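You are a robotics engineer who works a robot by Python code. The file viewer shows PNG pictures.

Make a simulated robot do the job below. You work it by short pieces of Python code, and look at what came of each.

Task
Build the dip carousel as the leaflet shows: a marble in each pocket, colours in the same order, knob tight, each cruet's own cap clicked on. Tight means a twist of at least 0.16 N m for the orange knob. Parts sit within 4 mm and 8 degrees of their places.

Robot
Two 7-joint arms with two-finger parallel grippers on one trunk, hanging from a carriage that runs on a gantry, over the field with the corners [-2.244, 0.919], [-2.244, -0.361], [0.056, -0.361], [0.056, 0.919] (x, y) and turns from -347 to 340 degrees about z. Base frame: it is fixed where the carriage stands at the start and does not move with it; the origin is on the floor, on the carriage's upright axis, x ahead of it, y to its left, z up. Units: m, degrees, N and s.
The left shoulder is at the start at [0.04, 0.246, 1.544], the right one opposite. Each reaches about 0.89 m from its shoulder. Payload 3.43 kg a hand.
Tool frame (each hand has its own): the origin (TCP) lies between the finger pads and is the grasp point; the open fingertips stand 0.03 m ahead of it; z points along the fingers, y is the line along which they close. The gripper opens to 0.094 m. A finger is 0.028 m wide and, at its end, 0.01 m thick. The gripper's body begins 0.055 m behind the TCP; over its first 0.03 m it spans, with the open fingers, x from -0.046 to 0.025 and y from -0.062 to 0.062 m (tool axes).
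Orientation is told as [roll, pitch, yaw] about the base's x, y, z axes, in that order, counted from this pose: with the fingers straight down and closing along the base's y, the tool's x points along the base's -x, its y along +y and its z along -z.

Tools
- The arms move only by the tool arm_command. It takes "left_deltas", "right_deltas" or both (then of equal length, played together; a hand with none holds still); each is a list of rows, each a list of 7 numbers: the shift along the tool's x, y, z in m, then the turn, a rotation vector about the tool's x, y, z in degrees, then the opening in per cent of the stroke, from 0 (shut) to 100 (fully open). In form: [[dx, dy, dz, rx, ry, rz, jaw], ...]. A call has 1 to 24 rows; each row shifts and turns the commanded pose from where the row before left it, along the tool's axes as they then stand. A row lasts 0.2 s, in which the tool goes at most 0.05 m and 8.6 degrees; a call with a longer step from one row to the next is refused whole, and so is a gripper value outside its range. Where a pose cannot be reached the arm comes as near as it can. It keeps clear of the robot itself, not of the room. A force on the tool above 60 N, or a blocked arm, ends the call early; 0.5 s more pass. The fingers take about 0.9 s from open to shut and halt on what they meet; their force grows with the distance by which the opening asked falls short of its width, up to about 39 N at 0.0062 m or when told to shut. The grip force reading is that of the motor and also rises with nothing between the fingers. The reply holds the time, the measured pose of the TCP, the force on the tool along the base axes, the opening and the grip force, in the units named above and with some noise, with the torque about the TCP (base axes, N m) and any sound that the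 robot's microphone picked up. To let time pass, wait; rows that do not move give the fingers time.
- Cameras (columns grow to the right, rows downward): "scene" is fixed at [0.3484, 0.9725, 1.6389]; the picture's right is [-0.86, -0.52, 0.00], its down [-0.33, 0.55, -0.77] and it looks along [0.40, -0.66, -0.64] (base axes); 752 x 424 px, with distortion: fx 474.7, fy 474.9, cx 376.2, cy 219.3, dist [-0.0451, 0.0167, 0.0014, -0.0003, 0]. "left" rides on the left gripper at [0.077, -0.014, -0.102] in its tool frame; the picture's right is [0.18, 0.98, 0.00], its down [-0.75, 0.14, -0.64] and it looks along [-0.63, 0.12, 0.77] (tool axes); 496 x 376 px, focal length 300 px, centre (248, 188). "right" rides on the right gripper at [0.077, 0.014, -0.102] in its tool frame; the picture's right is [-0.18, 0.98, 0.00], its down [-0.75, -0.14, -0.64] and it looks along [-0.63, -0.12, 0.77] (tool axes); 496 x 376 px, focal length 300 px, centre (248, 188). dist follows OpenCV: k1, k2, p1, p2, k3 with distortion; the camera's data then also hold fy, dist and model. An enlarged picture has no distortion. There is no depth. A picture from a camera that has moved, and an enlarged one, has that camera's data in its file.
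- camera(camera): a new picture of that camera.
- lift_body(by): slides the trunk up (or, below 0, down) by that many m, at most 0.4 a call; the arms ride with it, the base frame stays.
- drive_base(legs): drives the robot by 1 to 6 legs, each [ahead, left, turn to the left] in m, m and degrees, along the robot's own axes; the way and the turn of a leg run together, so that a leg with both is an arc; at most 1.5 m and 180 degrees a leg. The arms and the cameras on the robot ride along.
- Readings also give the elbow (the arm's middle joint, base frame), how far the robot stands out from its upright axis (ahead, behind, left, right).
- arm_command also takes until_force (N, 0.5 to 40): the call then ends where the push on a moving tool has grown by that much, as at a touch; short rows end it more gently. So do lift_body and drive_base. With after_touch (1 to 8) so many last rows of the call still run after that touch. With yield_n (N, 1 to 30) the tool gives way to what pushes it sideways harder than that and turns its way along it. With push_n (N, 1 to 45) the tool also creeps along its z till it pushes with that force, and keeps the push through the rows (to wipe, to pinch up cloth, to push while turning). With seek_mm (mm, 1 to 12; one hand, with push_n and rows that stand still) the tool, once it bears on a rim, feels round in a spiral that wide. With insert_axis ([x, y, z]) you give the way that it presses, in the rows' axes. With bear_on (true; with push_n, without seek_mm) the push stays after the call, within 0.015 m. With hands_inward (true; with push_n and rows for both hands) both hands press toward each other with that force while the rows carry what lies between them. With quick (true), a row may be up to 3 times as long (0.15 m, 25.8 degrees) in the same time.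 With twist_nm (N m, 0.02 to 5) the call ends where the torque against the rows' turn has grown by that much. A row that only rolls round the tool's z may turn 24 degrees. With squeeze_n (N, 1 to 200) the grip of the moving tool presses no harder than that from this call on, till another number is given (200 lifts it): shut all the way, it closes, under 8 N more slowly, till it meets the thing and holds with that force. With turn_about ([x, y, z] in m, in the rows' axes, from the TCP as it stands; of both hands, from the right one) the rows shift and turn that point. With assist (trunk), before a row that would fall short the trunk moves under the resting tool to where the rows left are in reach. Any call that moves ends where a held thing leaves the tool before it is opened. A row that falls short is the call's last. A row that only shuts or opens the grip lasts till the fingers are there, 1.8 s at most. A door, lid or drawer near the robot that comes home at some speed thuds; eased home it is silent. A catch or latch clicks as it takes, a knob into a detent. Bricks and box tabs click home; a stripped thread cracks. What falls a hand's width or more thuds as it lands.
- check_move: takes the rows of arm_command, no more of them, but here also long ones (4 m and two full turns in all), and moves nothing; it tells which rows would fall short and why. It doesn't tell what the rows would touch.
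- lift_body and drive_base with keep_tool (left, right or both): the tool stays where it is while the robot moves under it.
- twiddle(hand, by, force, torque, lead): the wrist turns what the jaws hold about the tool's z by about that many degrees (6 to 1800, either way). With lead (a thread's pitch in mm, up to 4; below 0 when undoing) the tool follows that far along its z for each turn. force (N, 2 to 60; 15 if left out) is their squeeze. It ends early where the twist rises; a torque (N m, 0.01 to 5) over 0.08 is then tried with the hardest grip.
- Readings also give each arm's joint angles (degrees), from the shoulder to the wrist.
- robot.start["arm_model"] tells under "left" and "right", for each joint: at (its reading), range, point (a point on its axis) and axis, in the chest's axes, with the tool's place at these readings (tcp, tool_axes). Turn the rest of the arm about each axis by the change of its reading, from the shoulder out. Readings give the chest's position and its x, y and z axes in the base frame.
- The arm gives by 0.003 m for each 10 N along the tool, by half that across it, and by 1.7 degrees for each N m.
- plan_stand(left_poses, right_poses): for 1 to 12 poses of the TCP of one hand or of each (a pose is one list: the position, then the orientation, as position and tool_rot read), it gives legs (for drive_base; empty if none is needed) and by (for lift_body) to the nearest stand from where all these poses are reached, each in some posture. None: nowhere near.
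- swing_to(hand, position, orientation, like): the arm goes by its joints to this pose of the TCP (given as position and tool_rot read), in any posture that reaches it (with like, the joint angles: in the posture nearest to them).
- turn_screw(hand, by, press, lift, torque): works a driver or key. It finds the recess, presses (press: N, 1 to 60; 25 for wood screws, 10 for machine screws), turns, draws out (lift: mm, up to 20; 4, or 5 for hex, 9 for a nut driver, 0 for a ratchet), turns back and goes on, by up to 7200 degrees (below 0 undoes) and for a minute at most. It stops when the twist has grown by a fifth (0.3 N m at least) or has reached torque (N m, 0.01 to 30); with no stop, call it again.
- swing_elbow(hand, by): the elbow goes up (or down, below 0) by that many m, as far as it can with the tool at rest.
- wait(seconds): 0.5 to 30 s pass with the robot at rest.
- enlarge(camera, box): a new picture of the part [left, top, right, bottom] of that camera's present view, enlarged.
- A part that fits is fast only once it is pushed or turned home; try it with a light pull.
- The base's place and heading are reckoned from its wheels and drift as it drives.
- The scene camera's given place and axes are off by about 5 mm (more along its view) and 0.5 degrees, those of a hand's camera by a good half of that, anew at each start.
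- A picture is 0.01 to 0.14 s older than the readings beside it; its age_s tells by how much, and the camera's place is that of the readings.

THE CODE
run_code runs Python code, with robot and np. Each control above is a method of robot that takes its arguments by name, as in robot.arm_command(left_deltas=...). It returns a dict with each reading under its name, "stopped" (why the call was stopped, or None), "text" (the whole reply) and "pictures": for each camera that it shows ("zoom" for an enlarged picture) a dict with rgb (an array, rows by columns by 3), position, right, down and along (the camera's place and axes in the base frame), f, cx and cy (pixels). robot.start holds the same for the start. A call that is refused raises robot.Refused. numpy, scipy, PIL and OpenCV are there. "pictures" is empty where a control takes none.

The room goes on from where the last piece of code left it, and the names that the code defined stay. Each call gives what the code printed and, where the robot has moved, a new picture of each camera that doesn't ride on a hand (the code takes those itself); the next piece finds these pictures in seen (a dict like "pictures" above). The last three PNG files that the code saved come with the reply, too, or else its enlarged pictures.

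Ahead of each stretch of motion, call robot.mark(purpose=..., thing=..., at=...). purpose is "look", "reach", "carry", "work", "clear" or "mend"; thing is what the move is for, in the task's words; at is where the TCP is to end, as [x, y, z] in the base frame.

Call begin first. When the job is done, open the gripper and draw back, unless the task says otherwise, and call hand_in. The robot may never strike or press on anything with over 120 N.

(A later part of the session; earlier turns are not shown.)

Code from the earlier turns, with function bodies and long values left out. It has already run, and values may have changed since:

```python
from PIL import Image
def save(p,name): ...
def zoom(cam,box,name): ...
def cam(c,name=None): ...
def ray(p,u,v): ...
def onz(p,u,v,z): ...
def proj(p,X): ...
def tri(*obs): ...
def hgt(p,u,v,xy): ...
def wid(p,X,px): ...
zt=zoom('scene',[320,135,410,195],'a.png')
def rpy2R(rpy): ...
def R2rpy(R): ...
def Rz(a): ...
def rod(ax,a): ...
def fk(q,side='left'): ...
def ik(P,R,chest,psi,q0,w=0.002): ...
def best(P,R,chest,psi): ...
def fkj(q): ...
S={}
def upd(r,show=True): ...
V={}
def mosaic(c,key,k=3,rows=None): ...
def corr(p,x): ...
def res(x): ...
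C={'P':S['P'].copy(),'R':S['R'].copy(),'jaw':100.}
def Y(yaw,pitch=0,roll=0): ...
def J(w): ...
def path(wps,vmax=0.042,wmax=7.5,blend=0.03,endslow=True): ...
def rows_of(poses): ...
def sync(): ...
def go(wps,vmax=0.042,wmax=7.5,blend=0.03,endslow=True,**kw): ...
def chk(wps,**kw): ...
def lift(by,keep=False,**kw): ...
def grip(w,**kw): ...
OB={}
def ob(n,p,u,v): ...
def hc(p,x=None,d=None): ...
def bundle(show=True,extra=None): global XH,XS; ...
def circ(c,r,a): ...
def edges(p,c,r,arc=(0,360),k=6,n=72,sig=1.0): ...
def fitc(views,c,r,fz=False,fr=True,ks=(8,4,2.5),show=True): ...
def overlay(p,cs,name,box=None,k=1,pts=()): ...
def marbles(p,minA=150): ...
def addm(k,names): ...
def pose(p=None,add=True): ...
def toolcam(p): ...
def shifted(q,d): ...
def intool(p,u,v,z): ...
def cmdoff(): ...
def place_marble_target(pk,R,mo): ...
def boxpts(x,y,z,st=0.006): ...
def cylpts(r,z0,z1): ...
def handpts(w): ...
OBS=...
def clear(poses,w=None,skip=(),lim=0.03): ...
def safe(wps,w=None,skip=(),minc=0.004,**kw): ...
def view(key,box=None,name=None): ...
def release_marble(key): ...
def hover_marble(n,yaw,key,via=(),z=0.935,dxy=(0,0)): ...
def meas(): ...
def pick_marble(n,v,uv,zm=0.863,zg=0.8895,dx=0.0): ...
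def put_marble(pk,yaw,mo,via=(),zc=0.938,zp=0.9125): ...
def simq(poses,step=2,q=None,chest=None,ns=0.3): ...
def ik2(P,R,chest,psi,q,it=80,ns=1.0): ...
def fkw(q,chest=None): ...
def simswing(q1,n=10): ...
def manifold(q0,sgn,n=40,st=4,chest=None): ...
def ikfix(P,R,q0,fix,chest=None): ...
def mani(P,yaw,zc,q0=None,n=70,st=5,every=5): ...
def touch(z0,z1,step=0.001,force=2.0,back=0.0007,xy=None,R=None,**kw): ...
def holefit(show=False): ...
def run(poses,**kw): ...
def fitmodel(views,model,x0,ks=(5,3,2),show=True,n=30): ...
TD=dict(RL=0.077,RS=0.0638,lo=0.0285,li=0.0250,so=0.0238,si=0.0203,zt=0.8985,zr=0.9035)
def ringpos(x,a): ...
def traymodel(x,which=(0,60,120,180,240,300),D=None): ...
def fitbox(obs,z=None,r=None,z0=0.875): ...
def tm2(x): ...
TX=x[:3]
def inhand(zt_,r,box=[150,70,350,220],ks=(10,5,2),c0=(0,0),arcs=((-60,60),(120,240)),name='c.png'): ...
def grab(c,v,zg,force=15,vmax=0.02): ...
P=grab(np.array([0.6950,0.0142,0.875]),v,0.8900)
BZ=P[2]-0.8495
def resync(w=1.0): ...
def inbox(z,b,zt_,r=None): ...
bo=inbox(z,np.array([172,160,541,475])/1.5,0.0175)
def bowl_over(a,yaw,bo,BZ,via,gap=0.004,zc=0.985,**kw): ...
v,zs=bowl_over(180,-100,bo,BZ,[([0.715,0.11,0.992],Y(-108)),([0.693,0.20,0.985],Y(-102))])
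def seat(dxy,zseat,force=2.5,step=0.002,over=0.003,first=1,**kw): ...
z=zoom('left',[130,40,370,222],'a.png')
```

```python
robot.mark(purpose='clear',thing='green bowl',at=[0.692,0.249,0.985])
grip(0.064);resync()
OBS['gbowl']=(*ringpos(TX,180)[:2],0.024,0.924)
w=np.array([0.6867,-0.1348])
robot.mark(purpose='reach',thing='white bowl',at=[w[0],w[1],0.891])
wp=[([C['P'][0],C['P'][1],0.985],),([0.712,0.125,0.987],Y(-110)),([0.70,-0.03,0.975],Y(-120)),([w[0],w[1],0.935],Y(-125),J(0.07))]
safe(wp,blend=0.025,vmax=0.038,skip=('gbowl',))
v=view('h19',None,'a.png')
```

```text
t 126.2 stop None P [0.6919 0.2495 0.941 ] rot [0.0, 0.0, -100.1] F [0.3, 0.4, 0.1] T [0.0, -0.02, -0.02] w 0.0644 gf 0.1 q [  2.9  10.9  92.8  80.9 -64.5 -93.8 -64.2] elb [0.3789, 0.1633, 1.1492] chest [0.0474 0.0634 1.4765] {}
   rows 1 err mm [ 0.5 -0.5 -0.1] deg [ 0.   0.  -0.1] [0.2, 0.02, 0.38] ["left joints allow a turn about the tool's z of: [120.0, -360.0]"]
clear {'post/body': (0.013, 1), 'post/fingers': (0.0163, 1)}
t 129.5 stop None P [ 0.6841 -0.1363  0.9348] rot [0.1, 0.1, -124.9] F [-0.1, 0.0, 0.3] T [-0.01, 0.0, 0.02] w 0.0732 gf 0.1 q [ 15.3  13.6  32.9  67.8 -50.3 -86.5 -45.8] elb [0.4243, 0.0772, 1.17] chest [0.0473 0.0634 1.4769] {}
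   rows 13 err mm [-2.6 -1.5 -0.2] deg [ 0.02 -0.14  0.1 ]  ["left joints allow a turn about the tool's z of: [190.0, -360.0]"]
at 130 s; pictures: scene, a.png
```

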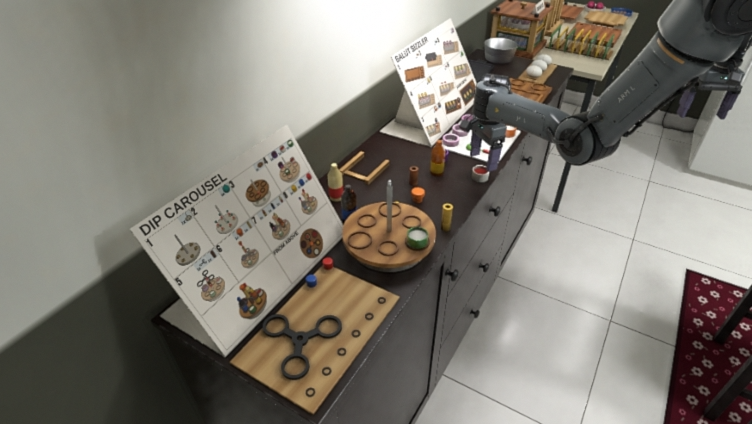

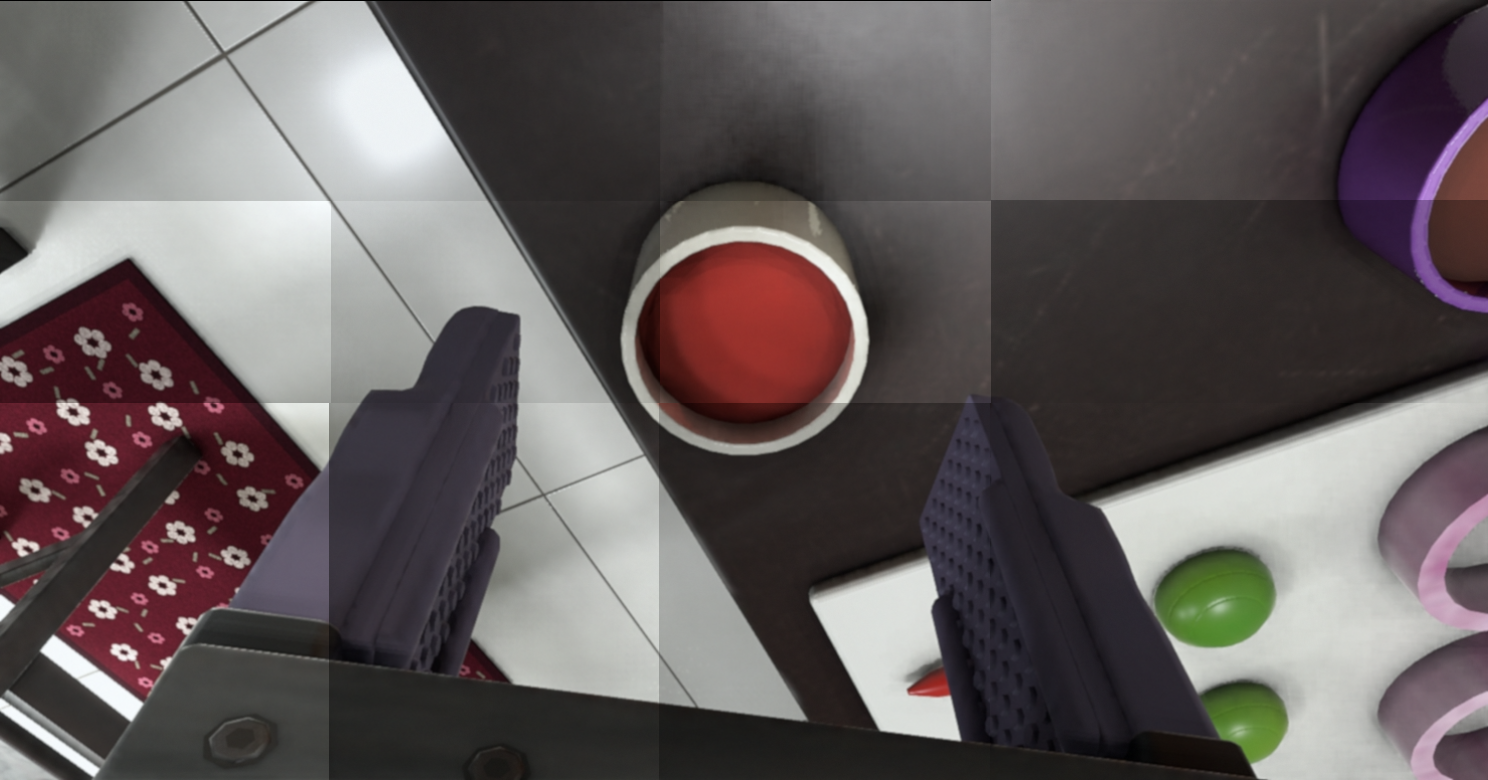

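```python
v=V['h19'];cw,rw=fitbox([(v,(621,226,869,455))],z=0.8752);print(v['tR'].T@(cw-v['tP']))
P=grab(cw,v,0.8915)
z=robot.enlarge(camera='left',box=[150,70,350,220])['pictures']['zoom'];Image.fromarray(z['rgb'].astype('uint8')).resize((992,752),Image.BICUBIC).save('a.png');BZ=P[2]-0.8495;print(P,BZ)
```

```text
box [ 0.685  -0.1371  0.8752] r 0.0246 [-0.1  0.1  0.1 -0.1]
[-0.0001  0.0016  0.06  ]
t 130.6 stop None P [ 0.688  -0.1362  0.8916] rot [0.1, 0.1, -124.9] F [0.0, -0.1, -0.2] T [0.0, 0.0, 0.02] w 0.0703 gf 0.1 q [ 15.1  18.1  24.8  58.9 -43.7 -76.5 -46.9] elb [0.4418, 0.0846, 1.1776] chest [0.0474 0.0634 1.4769] {}
   rows 4 err mm [-0.2 -0.3  0.1] deg [ 0.02 -0.14  0.1 ]  ["left joints allow a turn about the tool's z of: [230.0, -360.0]"]
t 132.4 stop None P [ 0.6875 -0.1364  0.8915] rot [0.1, 0.1, -124.9] F [-0.2, 0.2, -0.1] T [0.01, 0.03, 0.02] w 0.0472 gf 15.1 q [ 15.   18.   24.8  59.  -43.7 -76.5 -46.8] elb [0.4418, 0.0846, 1.1776] chest [0.0474 0.0634 1.4769] {}
   rows 1 err mm [-0.7 -0.5  0. ] deg [ 0.02 -0.14  0.1 ] [-0.07, 0.17, -0.1] ["left joints allow a turn about the tool's z of: [230.0, -360.0]"]
[ 0.6873 -0.1361  0.8918] 0.04231613671976164
at 132 s; pictures: scene, a.png
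```

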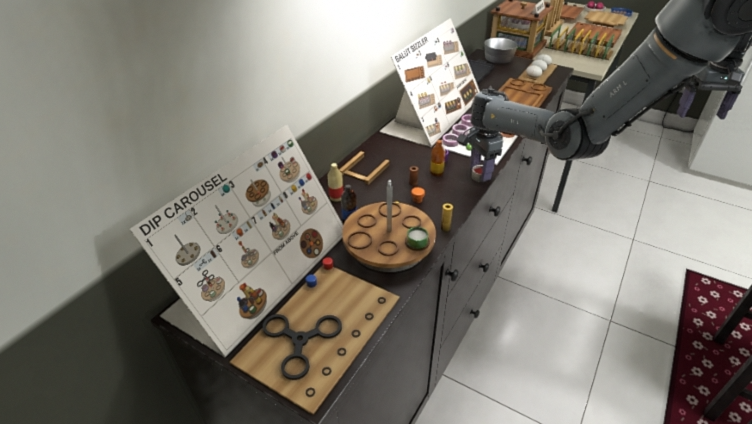

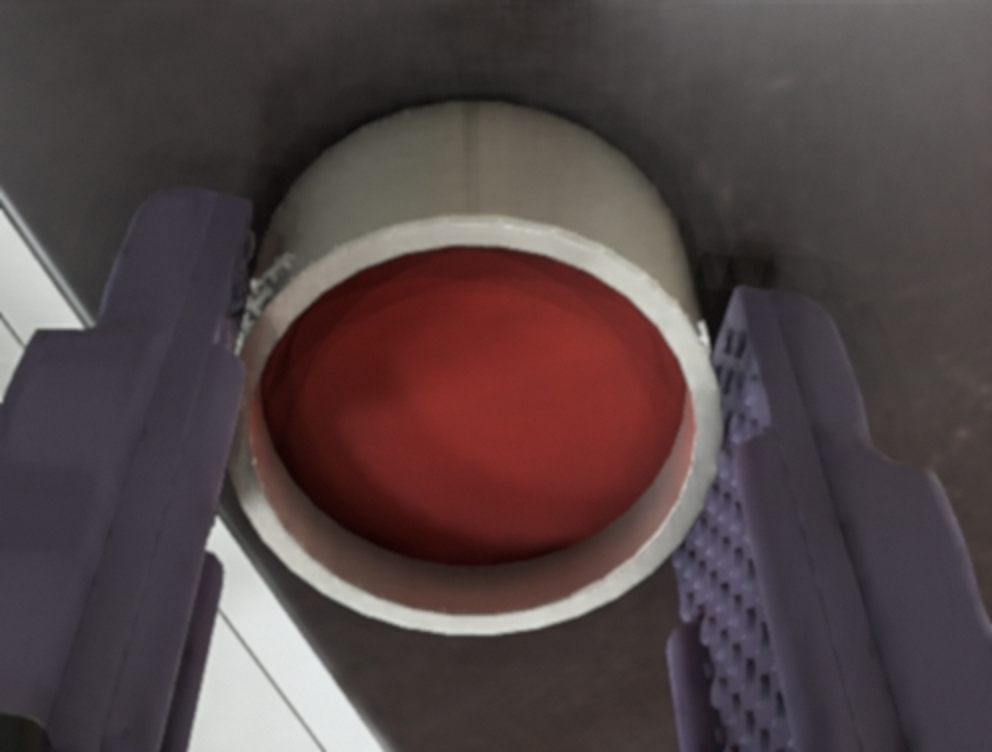

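```python
bo=inbox(z,np.array([228,215,722,635])/2,P[2]-0.875);print(bo)
resync(0.7)
robot.mark(purpose='carry',thing='white bowl',at=[0.805,0.181,0.941])
v,zs=bowl_over(300,-132,bo,BZ,[([0.745,0.01,0.98],Y(-128))],zc=0.965)
```

```text
box [ 0.6868 -0.137   0.8753] r 0.0244 [-1.   1.1  1.  -1.4]
[-0.0012  0.0004  0.0168]
clear {'post/body': (0.0161, 14), 'post/fingers': (0.0249, 14)}
t 136.0 stop None P [0.8059 0.183  0.9498] rot [-0.1, -0.2, -131.7] F [0.1, -0.7, -0.8] T [-0.02, 0.0, 0.02] w 0.0472 gf 14.3 q [  3.   32.8  68.1  53.3 -62.2 -80.1 -77.3] elb [0.4856, 0.2, 1.2085] chest [0.0472 0.0634 1.4769] {}
   rows 16 err mm [ 0.3  1.1 -0. ] deg [-0.08  0.21  0.3 ]  ["left joints allow a turn about the tool's z of: [170.0, -360.0]"]
bowl bottom [0.8044 0.1816 0.9083] ring [0.8051 0.1807 0.9035] [0.8059 0.183  0.9498] [0.8051 0.1829 0.9506]
at 136 s; pictures: scene, a.png, b.png
```

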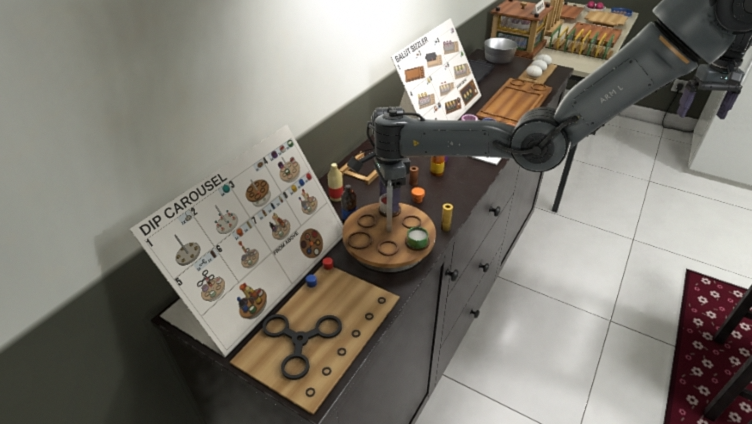

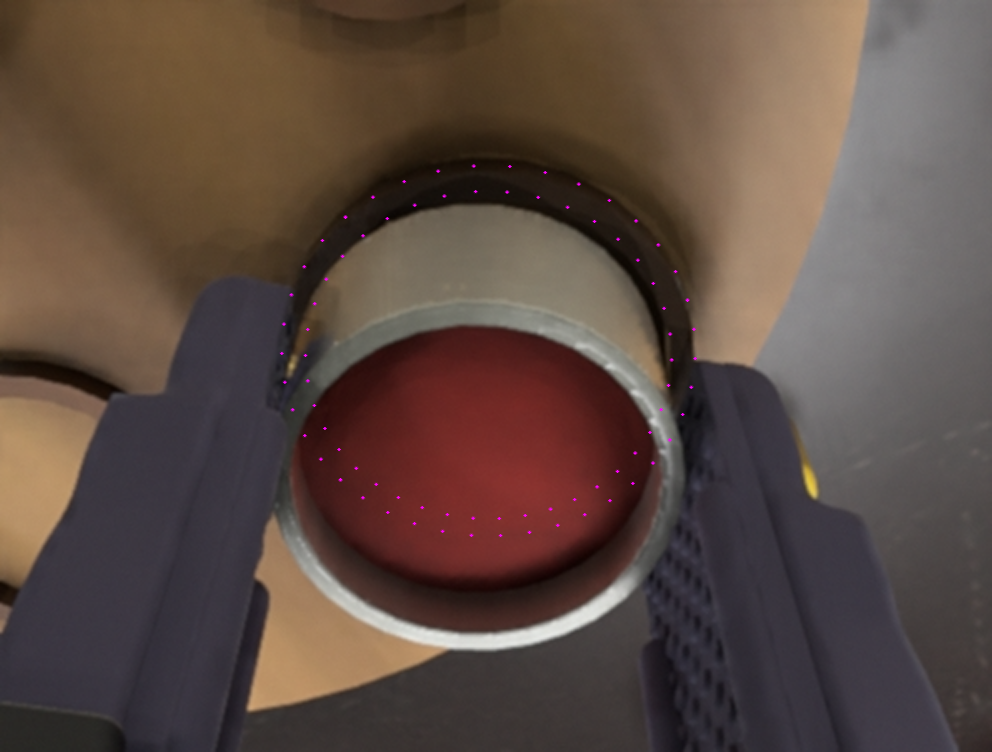

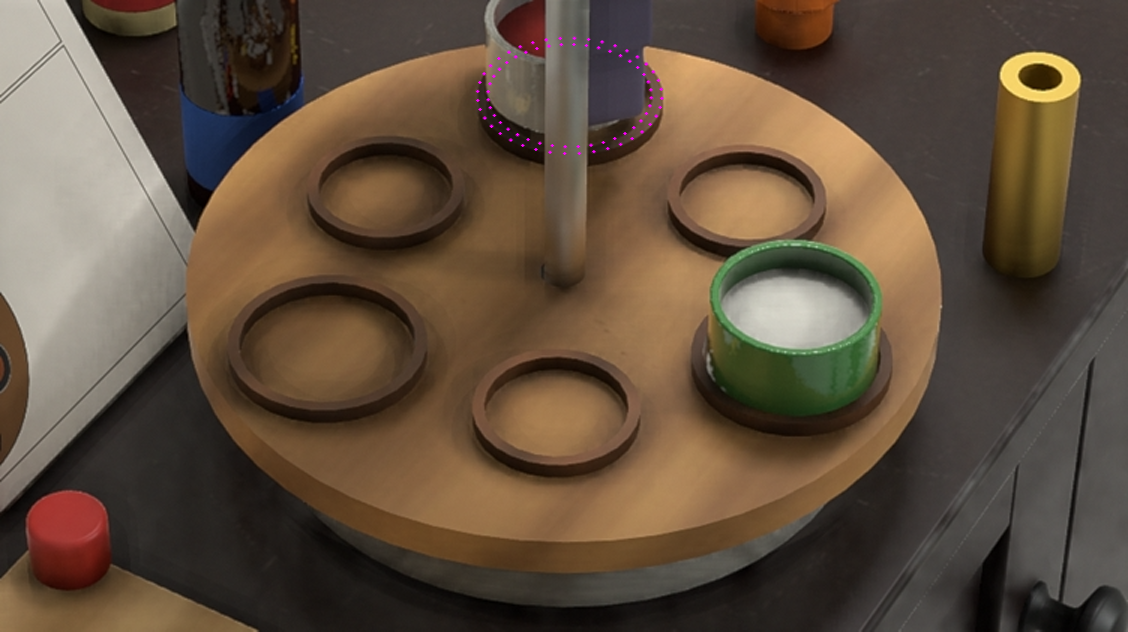

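```python
d=seat((0.0002,-0.0013),TD['zt']+BZ)
z=zoom('left',[130,40,370,222],'a.png')
```

```text
t 137.9 stop stopped in row 7 (left hand): the force on the tool changed by as much as was asked; the commanded pose now lies on the row's line, as far along as the tool got P [0.8056 0.1814 0.9424] rot [-0.1, -0.1, -131.7] F [0.6, -0.2, 0.8] T [0.02, -0.01, 0.0] w 0.0472 gf 14.9 q [  2.4  33.2  66.1  51.9 -60.  -77.8 -78. ] elb [0.4843, 0.2053, 1.2107] chest [0.0474 0.0634 1.4769] {}
    ["left joints allow a turn about the tool's z of: [160.0, -360.0]"]
seat: z 0.9421 expected 0.9408
{'position': array([0.8469, 0.2491, 1.0417]), 'right': array([ 0.8564, -0.5163, -0.002 ]), 'down': array([-0.3945, -0.6568,  0.6426]), 'along': array([-0.3332, -0.5496, -0.7662]), 'f': 620.4, 'cx': 243.9, 'cy': 305.8, 'age_s': 0.029} (376, 496, 3)
at 138 s; pictures: scene, a.png
```

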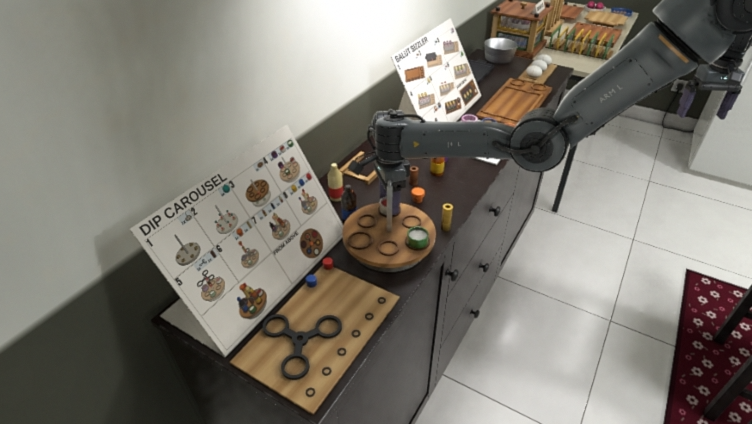

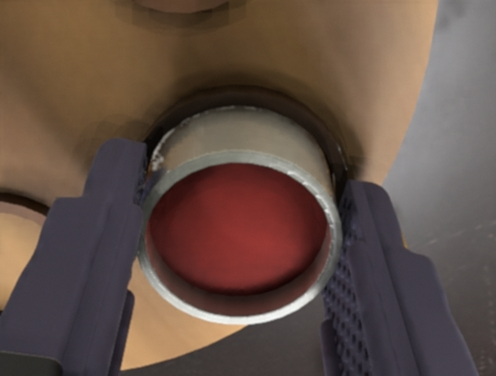

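```python
robot.mark(purpose='clear',thing='white bowl',at=[0.805,0.181,0.99])
grip(0.064);resync(0.7)
cp,rp=fitbox([(V['h1'],(479,523,585,601)),(V['h19'],(1411,None,None,312))],z=0.875,r=0.0243)
OBS['ycr']=(0.8053,-0.097,0.0195,0.94);OBS['ycrn']=(0.8053,-0.097,0.009,0.958);OBS['wbowl']=(*ringpos(TX,300)[:2],0.024,0.924)
robot.mark(purpose='reach',thing='purple bowl',at=[float(cp[0]),float(cp[1]),0.891])
wp=[([C['P'][0],C['P'][1],0.985],),([0.815,0.05,1.025],Y(-115)),([cp[0],cp[1],1.03],Y(-100),J(0.07))]
safe(wp,blend=0.025,vmax=0.038,skip=('wbowl',))
v=view('h20',None,'a.png')
```

```text
t 138.4 stop None P [0.8053 0.1813 0.9415] rot [-0.1, -0.1, -131.7] F [-0.1, -0.2, -0.5] T [-0.01, 0.02, -0.01] w 0.0639 gf 0.0 q [  2.3  33.   66.2  52.2 -60.2 -77.9 -77.8] elb [0.4837, 0.2032, 1.2106] chest [0.0474 0.0634 1.4769] {}
   rows 1 err mm [-0.5  0.7 -0.9] deg [-0.01  0.14  0.3 ] [-0.25, 0.1, -0.11] ["left joints allow a turn about the tool's z of: [160.0, -360.0]"]
box [ 0.8301 -0.1672  0.875 ] r 0.0243 [ 1.7 -1.1  0.2  0.2 -0.2  0.7]
clear {'post/body': (0.0165, 0), 'post/fingers': (0.0178, 0)}
t 141.6 stop None P [ 0.831  -0.1683  1.0298] rot [0.0, -0.1, -100.0] F [-0.2, -0.8, -0.3] T [-0.01, 0.0, -0.01] w 0.0719 gf 0.0 q [ 41.   28.7  26.2  37.8 -30.5 -85.6 -43.4] elb [0.5376, 0.02, 1.2751] chest [0.0474 0.0634 1.4767] {}
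   rows 12 err mm [ 0.9 -1.1 -0.2] deg [-0.1   0.02 -0.  ]  ["left joints allow a turn about the tool's z of: [150.0, -290.0]"]
at 142 s; pictures: scene, a.png
```

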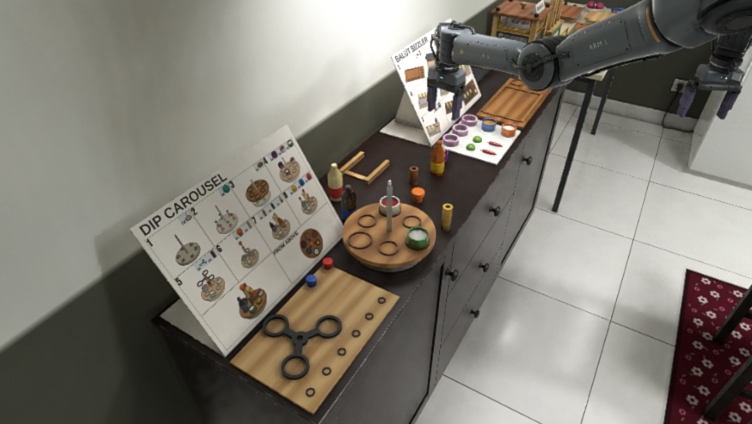

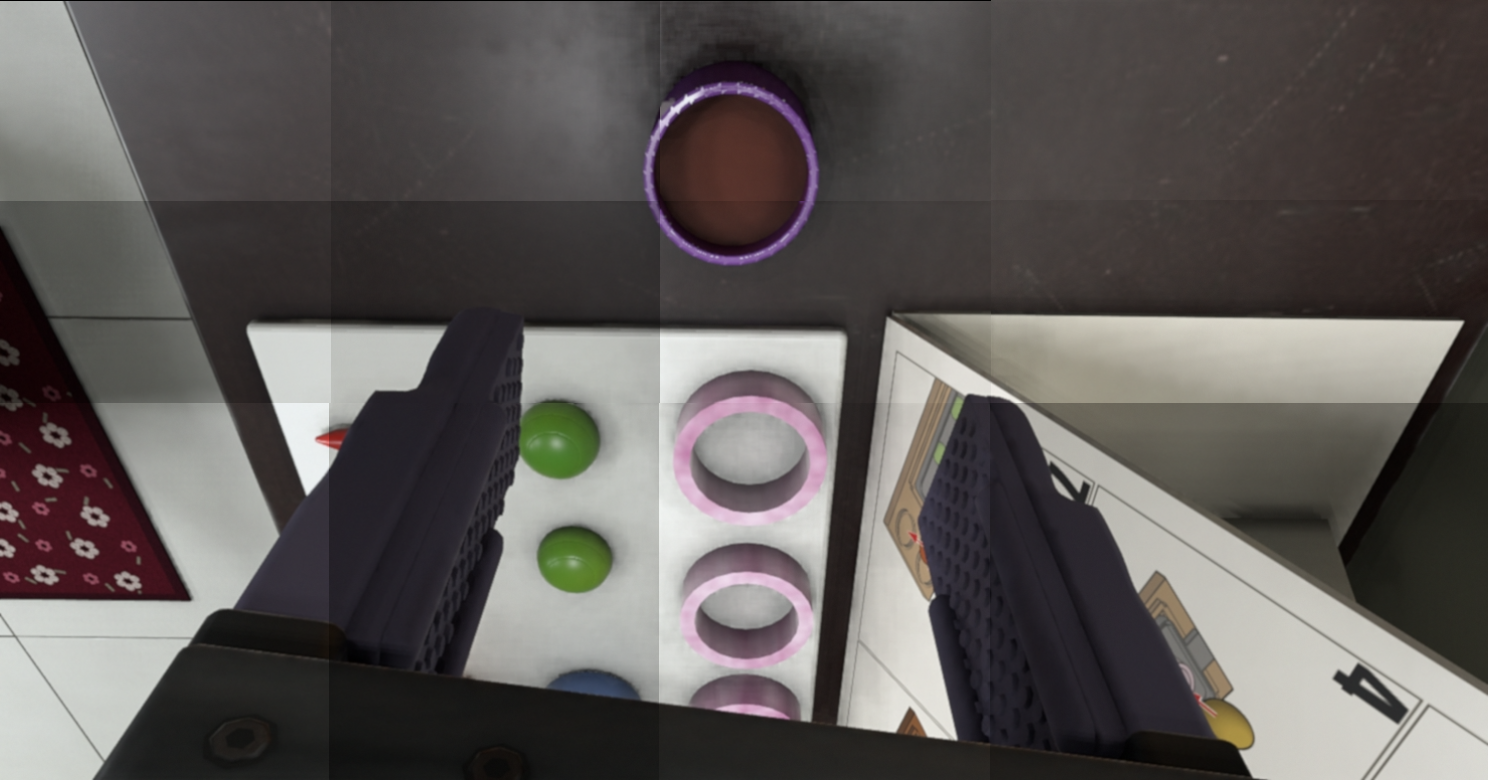

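```python
v=V['h20'];cp,rp=fitbox([(v,(645,81,819,265))],z=0.875);print(v['tR'].T@(cp-v['tP']))
t=cp+(C['P']-(v['tP']+S['P'])/2)
clear([(np.r_[t[:2],0.891],C['R'],C['jaw'])])
lift(-0.105)
off=C['P']-meas()
safe([([cp[0]+off[0],cp[1]+off[1],0.910],),([cp[0]+off[0],cp[1]+off[1],0.8915+off[2]],)],vmax=0.018)
r=grip(0,squeeze_n=15);P=meas()
z=robot.enlarge(camera='left',box=[150,70,350,220])['pictures']['zoom'];Image.fromarray(z['rgb'].astype('uint8')).resize((992,752),Image.BICUBIC).save('a.png');BZ=P[2]-0.8495;print(P,BZ)
```

```text
box [ 0.8292 -0.1652  0.875 ] r 0.0243 [-0.6  0.6  0.6 -0.7]
[ 0.0032 -0.0025  0.1555]
clear {'ycr/fingers': (0.0266, 0), 'ycr/body': (0.0186, 0), 'ycrn/body': (0.0281, 0), 'ycrn/cam': (0.015, 0)}
t 143.7 stop None P [ 0.8316 -0.1684  0.9254] rot [0.0, -0.1, -100.0] F [-0.1, 0.2, -0.2] T [0.02, 0.01, -0.01] w 0.07 gf 0.1 q [ 40.8  28.4  26.4  38.1 -29.4 -85.8 -44.4] elb [0.5347, 0.0196, 1.1681] chest [0.0472 0.0633 1.3723] {}
   err mm [ 1.5 -1.2  0.4]
clear {'ycr/fingers': (0.027, 3), 'ycr/body': (0.0191, 3), 'ycrn/body': (0.0285, 2), 'ycrn/cam': (0.0153, 3)}
t 144.8 stop None P [ 0.8298 -0.1659  0.8923] rot [-0.1, -0.1, -100.0] F [-0.3, 1.1, 0.2] T [0.01, 0.04, -0.03] w 0.07 gf 0.0 q [ 41.3  29.3  23.1  31.3 -26.1 -79.2 -46.6] elb [0.5416, 0.0216, 1.1753] chest [0.0473 0.0633 1.3722] {}
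   rows 4 err mm [ 2.  -1.5  1. ] deg [-0.08  0.12 -0.  ]  ["left joints allow a turn about the tool's z of: [140.0, -280.0]"]
t 146.6 stop None P [ 0.8291 -0.1658  0.8918] rot [0.0, -0.1, -100.0] F [-1.1, 0.2, 0.0] T [0.01, -0.02, -0.03] w 0.0469 gf 13.1 q [ 41.2  29.2  23.2  31.7 -26.2 -79.4 -46.3] elb [0.5367, 0.019, 1.1757] chest [0.0472 0.0633 1.3722] {}
   rows 1 err mm [ 1.3 -1.4  0.5] deg [-0.1   0.02 -0.  ] [0.08, -0.13, 0.11] ["left joints allow a turn about the tool's z of: [140.0, -280.0]"]
[ 0.829  -0.1652  0.8918] 0.04234795583764195
at 147 s; pictures: scene, a.png
```

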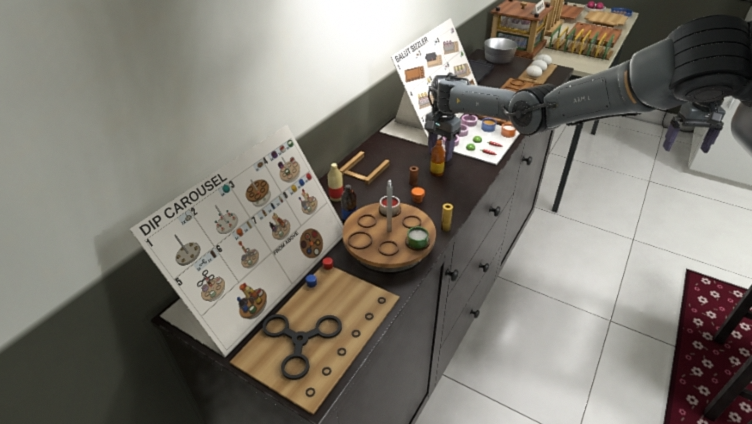

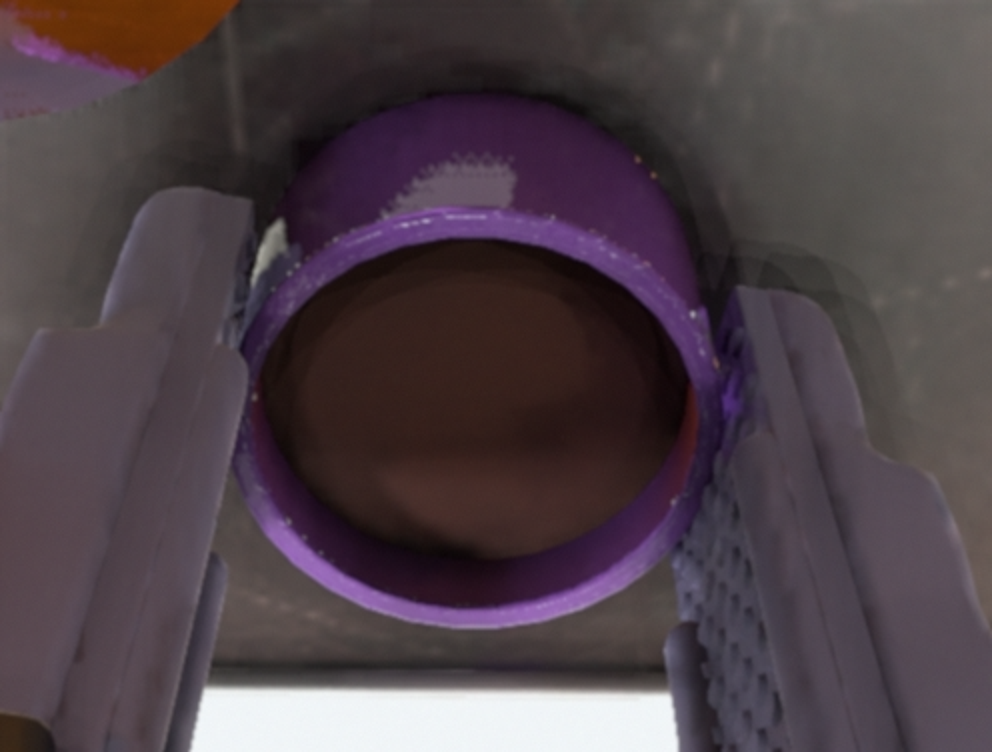

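```python
bo=inbox(z,np.array([232,207,724,629])/2,P[2]-0.875);print(bo)
robot.mark(purpose='carry',thing='purple bowl',at=[0.808,0.312,0.941])
lift(0.135);resync(0.7)
zT=robot.enlarge(camera='scene',box=[338,197,440,275])['pictures']['zoom'];TX=fitmodel([zT],lambda x:traymodel(x,(0,60,120,240)),TX,ks=(3,2))
def bowl_over2(a,yaw,bo,BZ,via,gap=0.004,**kw):
    R=Y(yaw);t=ringpos(TX,a)-R@np.array([bo[0],bo[1],0]);zh=TD['zr']+BZ+gap
    safe(via+[([t[0],t[1],zh+0.04],R),([t[0],t[1],zh],)],w=0.048,blend=0.025,vmax=0.03,**kw)
    v=robot.enlarge(camera='left',box=[130,40,370,222])['pictures']['zoom'];v['tP'],v['tR']=pose(v)
    zs=robot.enlarge(camera='scene',box=[338,197,440,275])['pictures']['zoom']
    c=ringpos(TX,a);b=v['tP']+v['tR']@np.array([bo[0],bo[1],BZ])
    overlay(v,[(c,0.0282),(c,0.025)],'a.png',k=2);overlay(zs,[(c,0.0282),(c,0.025)],'b.png',k=1.5);print('bowl bottom',b,'ring',c,S['P'],v['tP']);return v,zs
v,zs=bowl_over2(60,-112,bo,BZ,[([0.85,0.12,1.028],Y(-102)),([0.852,0.275,1.025],Y(-108))])
```

```text
box [ 0.8293 -0.1651  0.875 ] r 0.0243 [-1.5  1.6  1.5 -2. ]
[-0.0004  0.0005  0.0168]
t 148.8 stop None P [ 0.8268 -0.1658  1.0259] rot [0.0, -0.1, -100.0] F [-0.6, -0.9, 0.3] T [0.03, 0.02, 0.02] w 0.0469 gf 13.4 q [ 41.   29.1  23.4  32.2 -26.4 -79.7 -46.3] elb [0.5372, 0.0209, 1.3068] chest [0.0487 0.0623 1.5051] {}
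   err mm [-1.  -1.4 -0.4]
fit [ 0.7685  0.2473 -1.443 ] med 0.12 n 244
clear {'post/box': (0.0233, 18)}
t 153.2 stop None P [0.8085 0.3124 0.95  ] rot [-0.1, -0.1, -111.9] F [-0.9, -0.6, -0.9] T [0.02, 0.02, 0.0] w 0.0469 gf 13.4 q [ -7.7  41.4  73.9  35.8 -50.7 -66.2 -76.9] elb [0.4962, 0.2631, 1.2725] chest [0.0474 0.0627 1.5079] {}
   rows 20 err mm [ 0.7 -0.3  0.2] deg [-0.06  0.13  0.1 ]  ["left joints allow a turn about the tool's z of: [200.0, -360.0]"]
bowl bottom [0.8074 0.3123 0.9078] ring [0.8081 0.3122 0.9035] [0.8085 0.3124 0.95  ] [0.8072 0.313  0.9502]
at 153 s; pictures: scene, a.png, b.png
```

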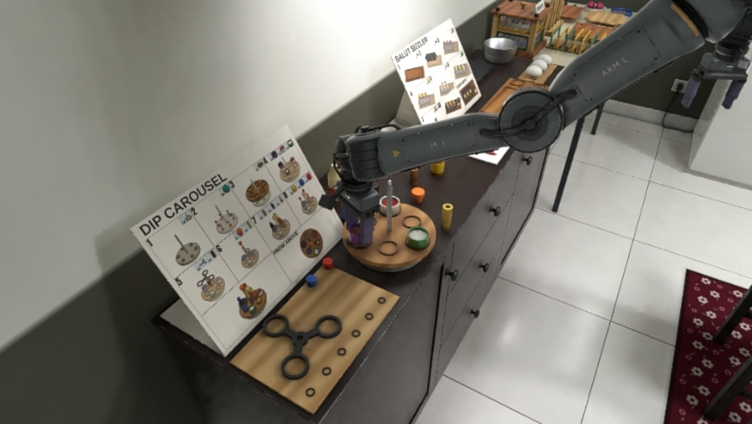

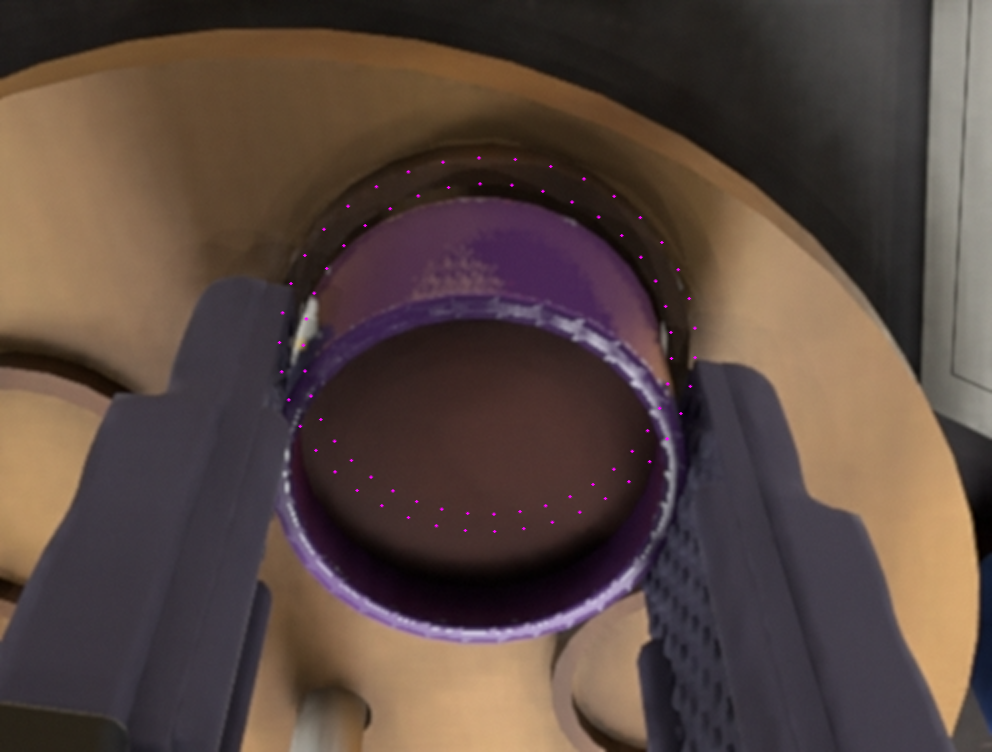

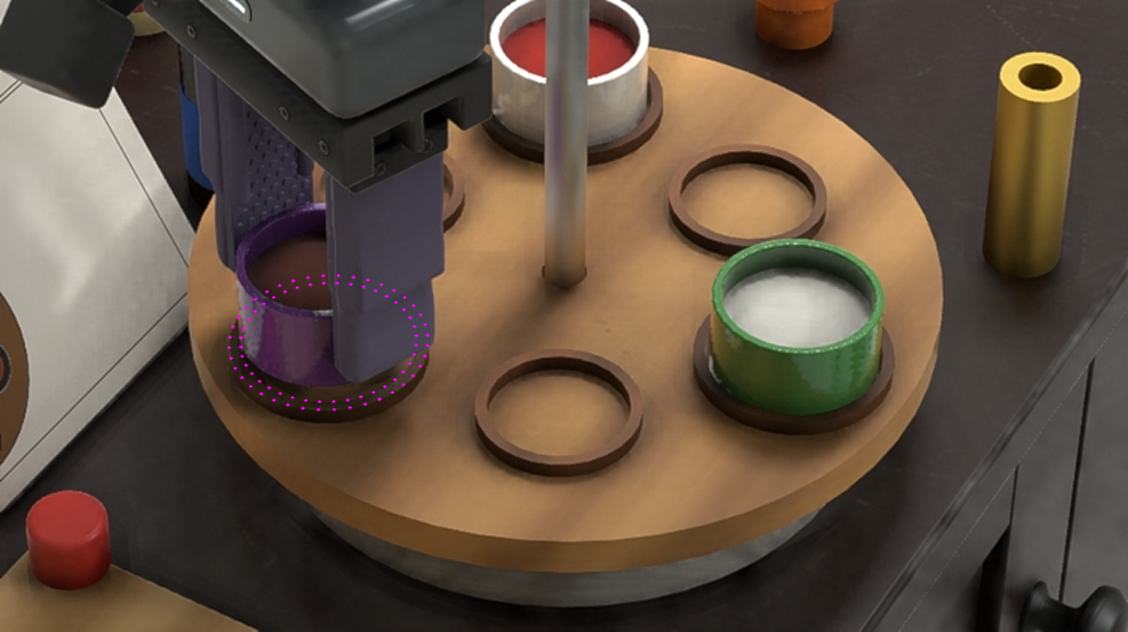

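```python
d=seat((0.0005,0.0003),TD['zt']+BZ,first=0)
z=zoom('left',[130,40,370,222],'a.png')
```

```text
t 154.9 stop stopped in row 6 (left hand): the force on the tool changed by as much as was asked; the commanded pose now lies on the row's line, as far along as the tool got P [0.8097 0.312  0.9416] rot [-0.1, -0.2, -111.9] F [-0.2, -0.9, 0.9] T [-0.01, 0.03, -0.03] w 0.0469 gf 13.3 q [ -7.1  42.4  72.2  32.6 -48.  -64.1 -79. ] elb [0.5048, 0.2601, 1.276] chest [0.0475 0.0627 1.5078] {}
    ["left joints allow a turn about the tool's z of: [120.0, -360.0]"]
seat: z 0.9419 expected 0.9408
{'position': array([0.8242, 0.39  , 1.042 ]), 'right': array([ 0.9804, -0.1969, -0.0008]), 'down': array([-0.15  , -0.75  ,  0.6443]), 'along': array([-0.1275, -0.6315, -0.7648]), 'f': 620.4, 'cx': 243.9, 'cy': 305.8, 'age_s': 0.026} (376, 496, 3)
at 155 s; pictures: scene, a.png
```

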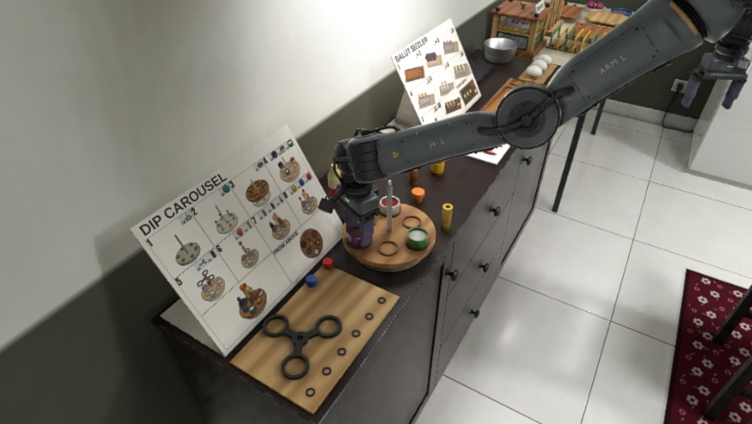

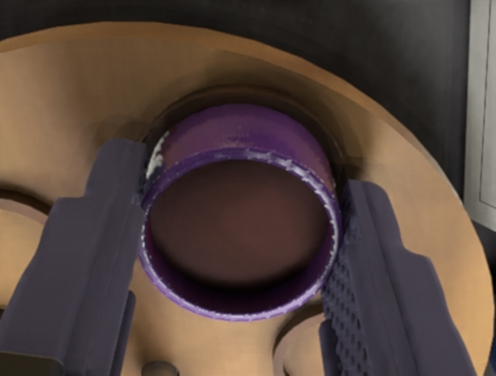

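```python
robot.mark(purpose='clear',thing='purple bowl',at=[0.809,0.312,1.0])
grip(0.064);resync(0.7)
OBS['pbowl']=(*ringpos(TX,60)[:2],0.024,0.924);OBS['brown']=(0.8393,-0.0139,0.012,0.9)
Rb=Y(-15,45);print(Rb[:,2])
G=np.array([0.8393,-0.0139,0.8875]);Tg=G-0.018*Rb[:,2]
robot.mark(purpose='reach',thing='brown spacer',at=Tg.tolist())
wp=[([C['P'][0]+0.004,C['P'][1]+0.004,1.01],),([0.856,0.265,1.03],Y(-100)),([0.85,0.10,1.025],Y(-65,8),J(0.055)),(Tg+[-0.012,0.003,0.055],Rb,J(0.046))]
ps=path(wp,blend=0.03,vmax=0.038);clear(ps,skip=('pbowl',));simq(ps,step=3);chk(wp,blend=0.03,vmax=0.038)
```

```text
t 155.7 stop None P [0.8097 0.313  0.9414] rot [-0.1, -0.2, -111.9] F [-0.1, -0.4, -0.2] T [0.01, 0.04, 0.02] w 0.0641 gf 0.1 q [ -7.   42.7  72.2  32.1 -47.7 -64.  -79.4] elb [0.5059, 0.2589, 1.2765] chest [0.0475 0.0628 1.5079] {}
   rows 1 err mm [ 1.4 -0.  -0.2] deg [-0.15  0.17  0.1 ] [-0.81, -0.13, 0.54] ["left joints allow a turn about the tool's z of: [120.0, -360.0]"]
[ 0.683  -0.183  -0.7071]
clear {'post/box': (0.0251, 0), 'post/fingers': (0.0285, 3), 'brown/fingers': (0.0274, 17)}
0 [0.81  0.314 0.96 ] [ -8.  42.  74.  36. -52. -67. -76.] 0.0 0.0 elb [0.5  0.26 1.28] j5 [0.752 0.356 1.181]
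3 [0.852 0.262 1.028] [  3.  44.  76.  42. -55. -82. -61.] 0.0 0.0 elb [0.52 0.23 1.28] j5 [0.792 0.311 1.229]
6 [0.852 0.161 1.027] [ 13.  34.  73.  53. -48. -87. -42.] 0.0 0.0 elb [0.51 0.17 1.25] j5 [0.784 0.224 1.214]
9 [0.845 0.084 1.014] [ 14.  23.  70.  64. -39. -82. -26.] 0.0 0.0 elb [0.47 0.13 1.22] j5 [0.75  0.159 1.193]
12 [0.832 0.045 0.989] [  9.  12.  65.  75. -27. -64. -16.] 0.0 0.0 elb [0.4  0.12 1.19] j5 [0.687 0.124 1.157]
15 [0.819 0.006 0.964] [  7.   3.  57.  78.  -7. -44. -10.] 0.0 0.0 elb [0.35 0.1  1.18] j5 [0.627 0.065 1.116]
17 [ 0.815 -0.008  0.955] [  7.   0.  55.  77.  -0. -37.  -8.] 0.0 0.0 elb [0.34 0.09 1.17] j5 [0.609 0.041 1.101]
every row is in reach
at 156 s; pictures: scene
```

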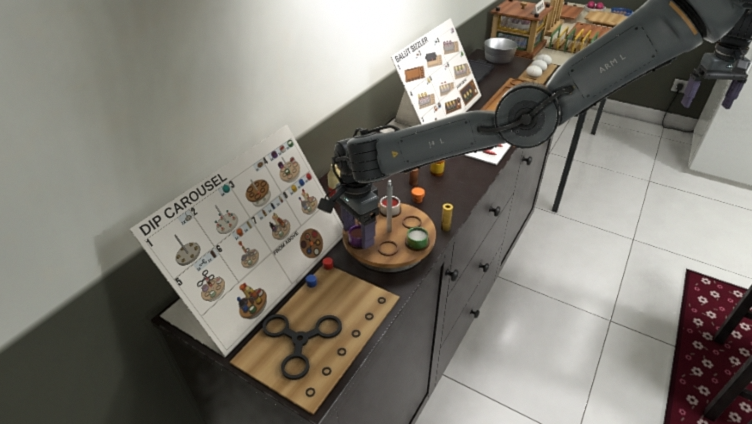

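```python
safe(wp,blend=0.03,vmax=0.038,skip=('pbowl',))
v=view('h21',None,None);b0=np.array([0.8393,-0.0139])
overlay(v,[(np.r_[b0,0.8995],0.012),(np.r_[b0,0.8495],0.012)],'a.png')
zs=robot.enlarge(camera='scene',box=[385,150,445,205])['pictures']['zoom'];overlay(zs,[(np.r_[b0,0.8995],0.012),(np.r_[b0,0.8495],0.012)],'b.png',k=1.3)
```

```text
clear {'post/box': (0.0251, 0), 'post/fingers': (0.0285, 3), 'brown/fingers': (0.0274, 17)}
t 160.4 stop None P [ 0.8144 -0.0083  0.9548] rot [-0.1, -45.2, -14.6] F [0.4, 0.9, -0.5] T [0.0, 0.01, 0.02] w 0.0466 gf 0.1 q [  8.2  -0.4  56.5  77.2   0.2 -36.6  -9.7] elb [0.3356, 0.0839, 1.1715] chest [0.0474 0.0628 1.5079] {}
   rows 18 err mm [-0.6 -0.7 -0.4] deg [-0.12 -0.18  0.33]  ["left joints allow a turn about the tool's z of: [290.0, -290.0]"]
at 160 s; pictures: scene, a.png, b.png
```

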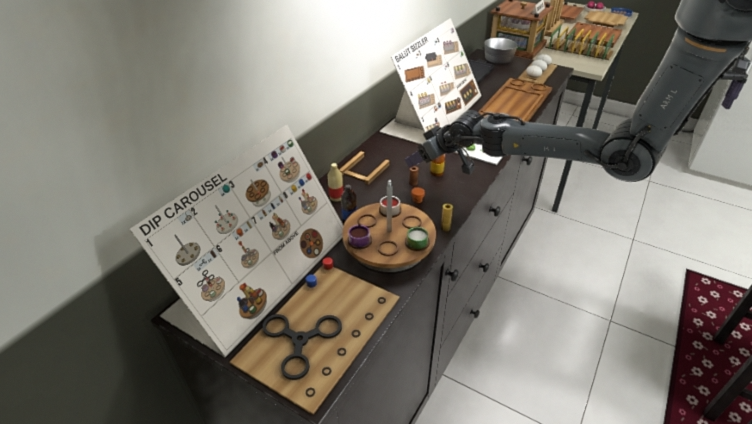

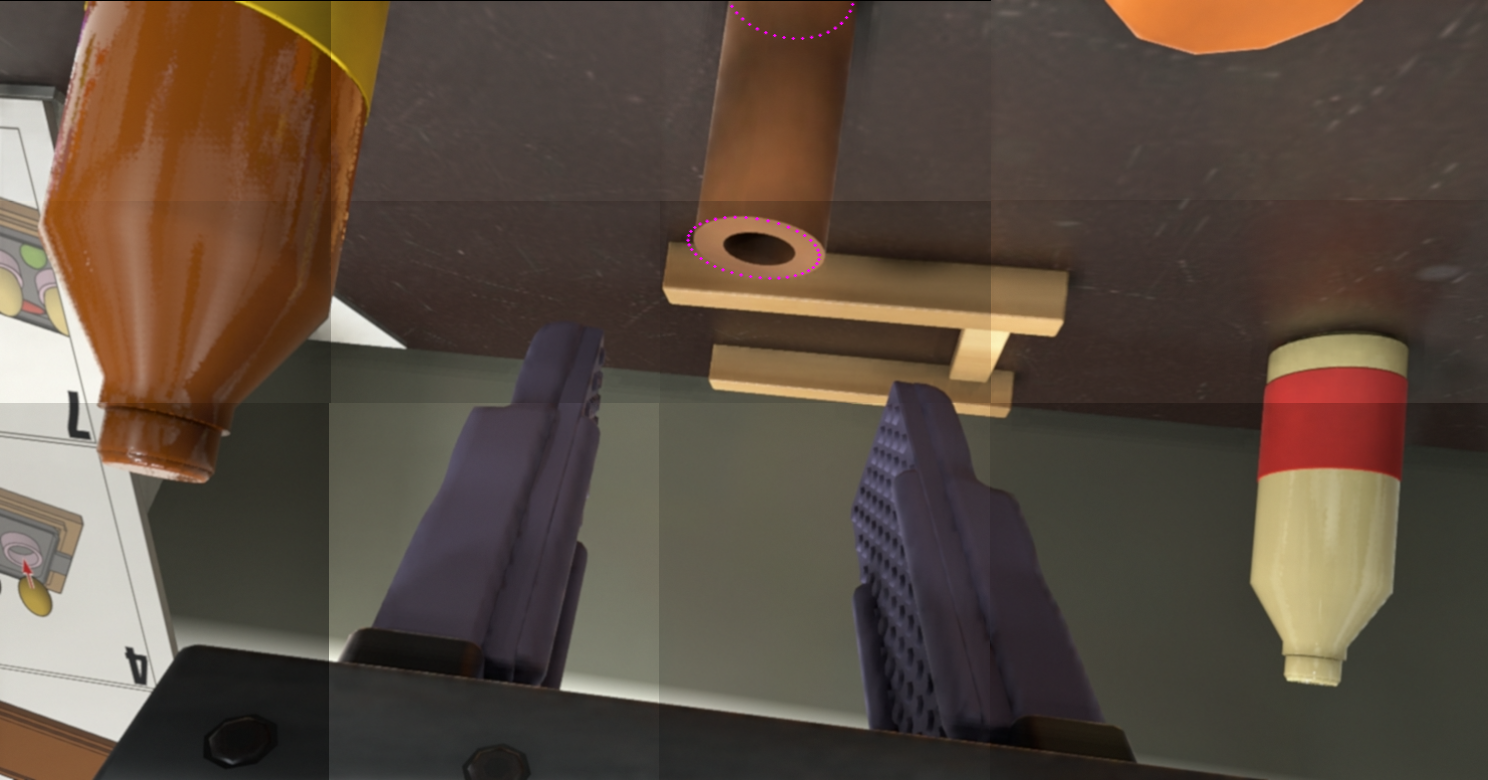

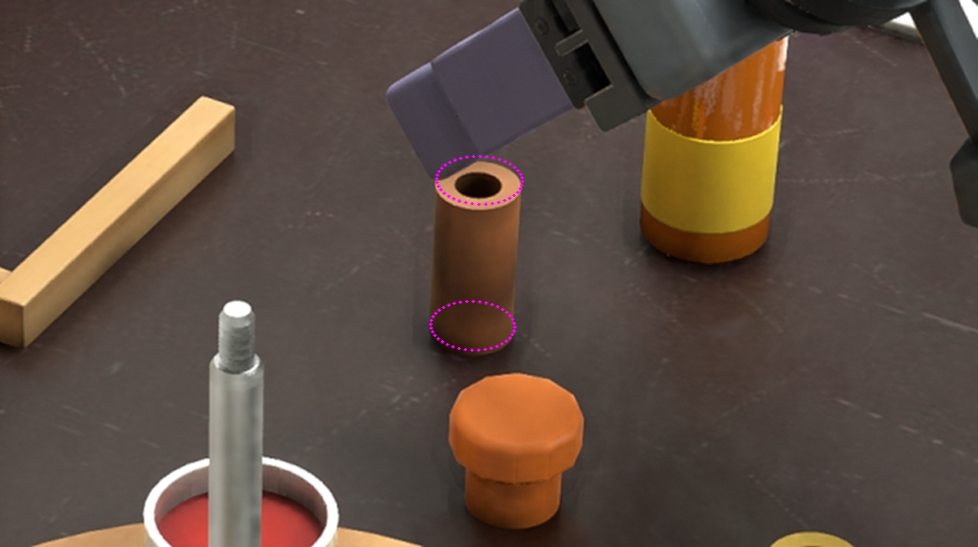

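```python
ob('brown','h21',759,248);ob('rcr','h21',1312,682);ob('rcr',zt,159,209);ob('ycr','h21',154,472)
print(tri((hc(V['h21']),759,248),(hc(zs),478.5/1.3,185/1.3)),tri(*[(hc(p),a,b) for p,a,b in OB['rcr']]),tri(*[(hc(p),a,b) for p,a,b in OB['ycr']]))
G=np.array([0.8394,-0.0133,0.8875]);Tg=G-0.018*Rb[:,2];off=C['P']-(S['P']+V['h21']['tP'])/2
safe([(Tg+off+[-0.003,0.001,0.022],),(Tg+off,)],vmax=0.02,skip=('brown',))
r=grip(0,squeeze_n=20);P=meas();print(P,Tg)
v=view('h22',None,None);zs=robot.enlarge(camera='scene',box=[385,150,445,205])['pictures']['zoom']
cs=[(np.r_[G[:2],0.8992],0.012),(np.r_[G[:2],0.8495],0.012)]
overlay(v,cs,'a.png',box=[400,0,1100,640],k=1.5);overlay(zs,cs,'b.png',k=1.3)
```

```text
(array([ 0.8388, -0.0127,  0.899 ]), [0.0003, 0.0003]) (array([0.9868, 0.1555, 0.9578]), [0.0, 0.0]) (array([ 0.8033, -0.092 ,  0.9566]), [0.0015, 0.0011, 0.001, 0.0006])
clear {'knob/fingers': (0.023, 4)}
t 161.9 stop None P [ 0.8292 -0.01    0.8993] rot [-0.1, -45.2, -14.6] F [-0.6, -0.7, 0.0] T [0.0, -0.03, -0.01] w 0.0466 gf 0.0 q [ 11.    5.   56.6  60.5  -0.5 -25.9  -9.2] elb [0.3738, 0.0853, 1.182] chest [0.0474 0.0628 1.5079] {}
   rows 5 err mm [ 1.5  0.4 -1.3] deg [-0.12 -0.18  0.33]  ["left joints allow a turn about the tool's z of: [330.0, -280.0]"]
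t 163.4 stop None P [ 0.8293 -0.01    0.8996] rot [-0.1, -45.3, -14.5] F [-0.1, -0.2, 0.1] T [0.0, 0.0, 0.01] w 0.0224 gf 17.4 q [ 10.9   4.9  56.7  60.6  -0.5 -25.9  -9.2] elb [0.371, 0.0889, 1.1832] chest [0.0474 0.0628 1.5079] {}
   rows 1 err mm [ 1.6  0.4 -1. ] deg [-0.14 -0.27  0.43] [-0.1, -0.02, 0.01] ["left joints allow a turn about the tool's z of: [330.0, -280.0]"]
[ 0.8279 -0.0091  0.899 ] [ 0.8271 -0.01    0.9002]
at 163 s; pictures: scene, a.png, b.png
```

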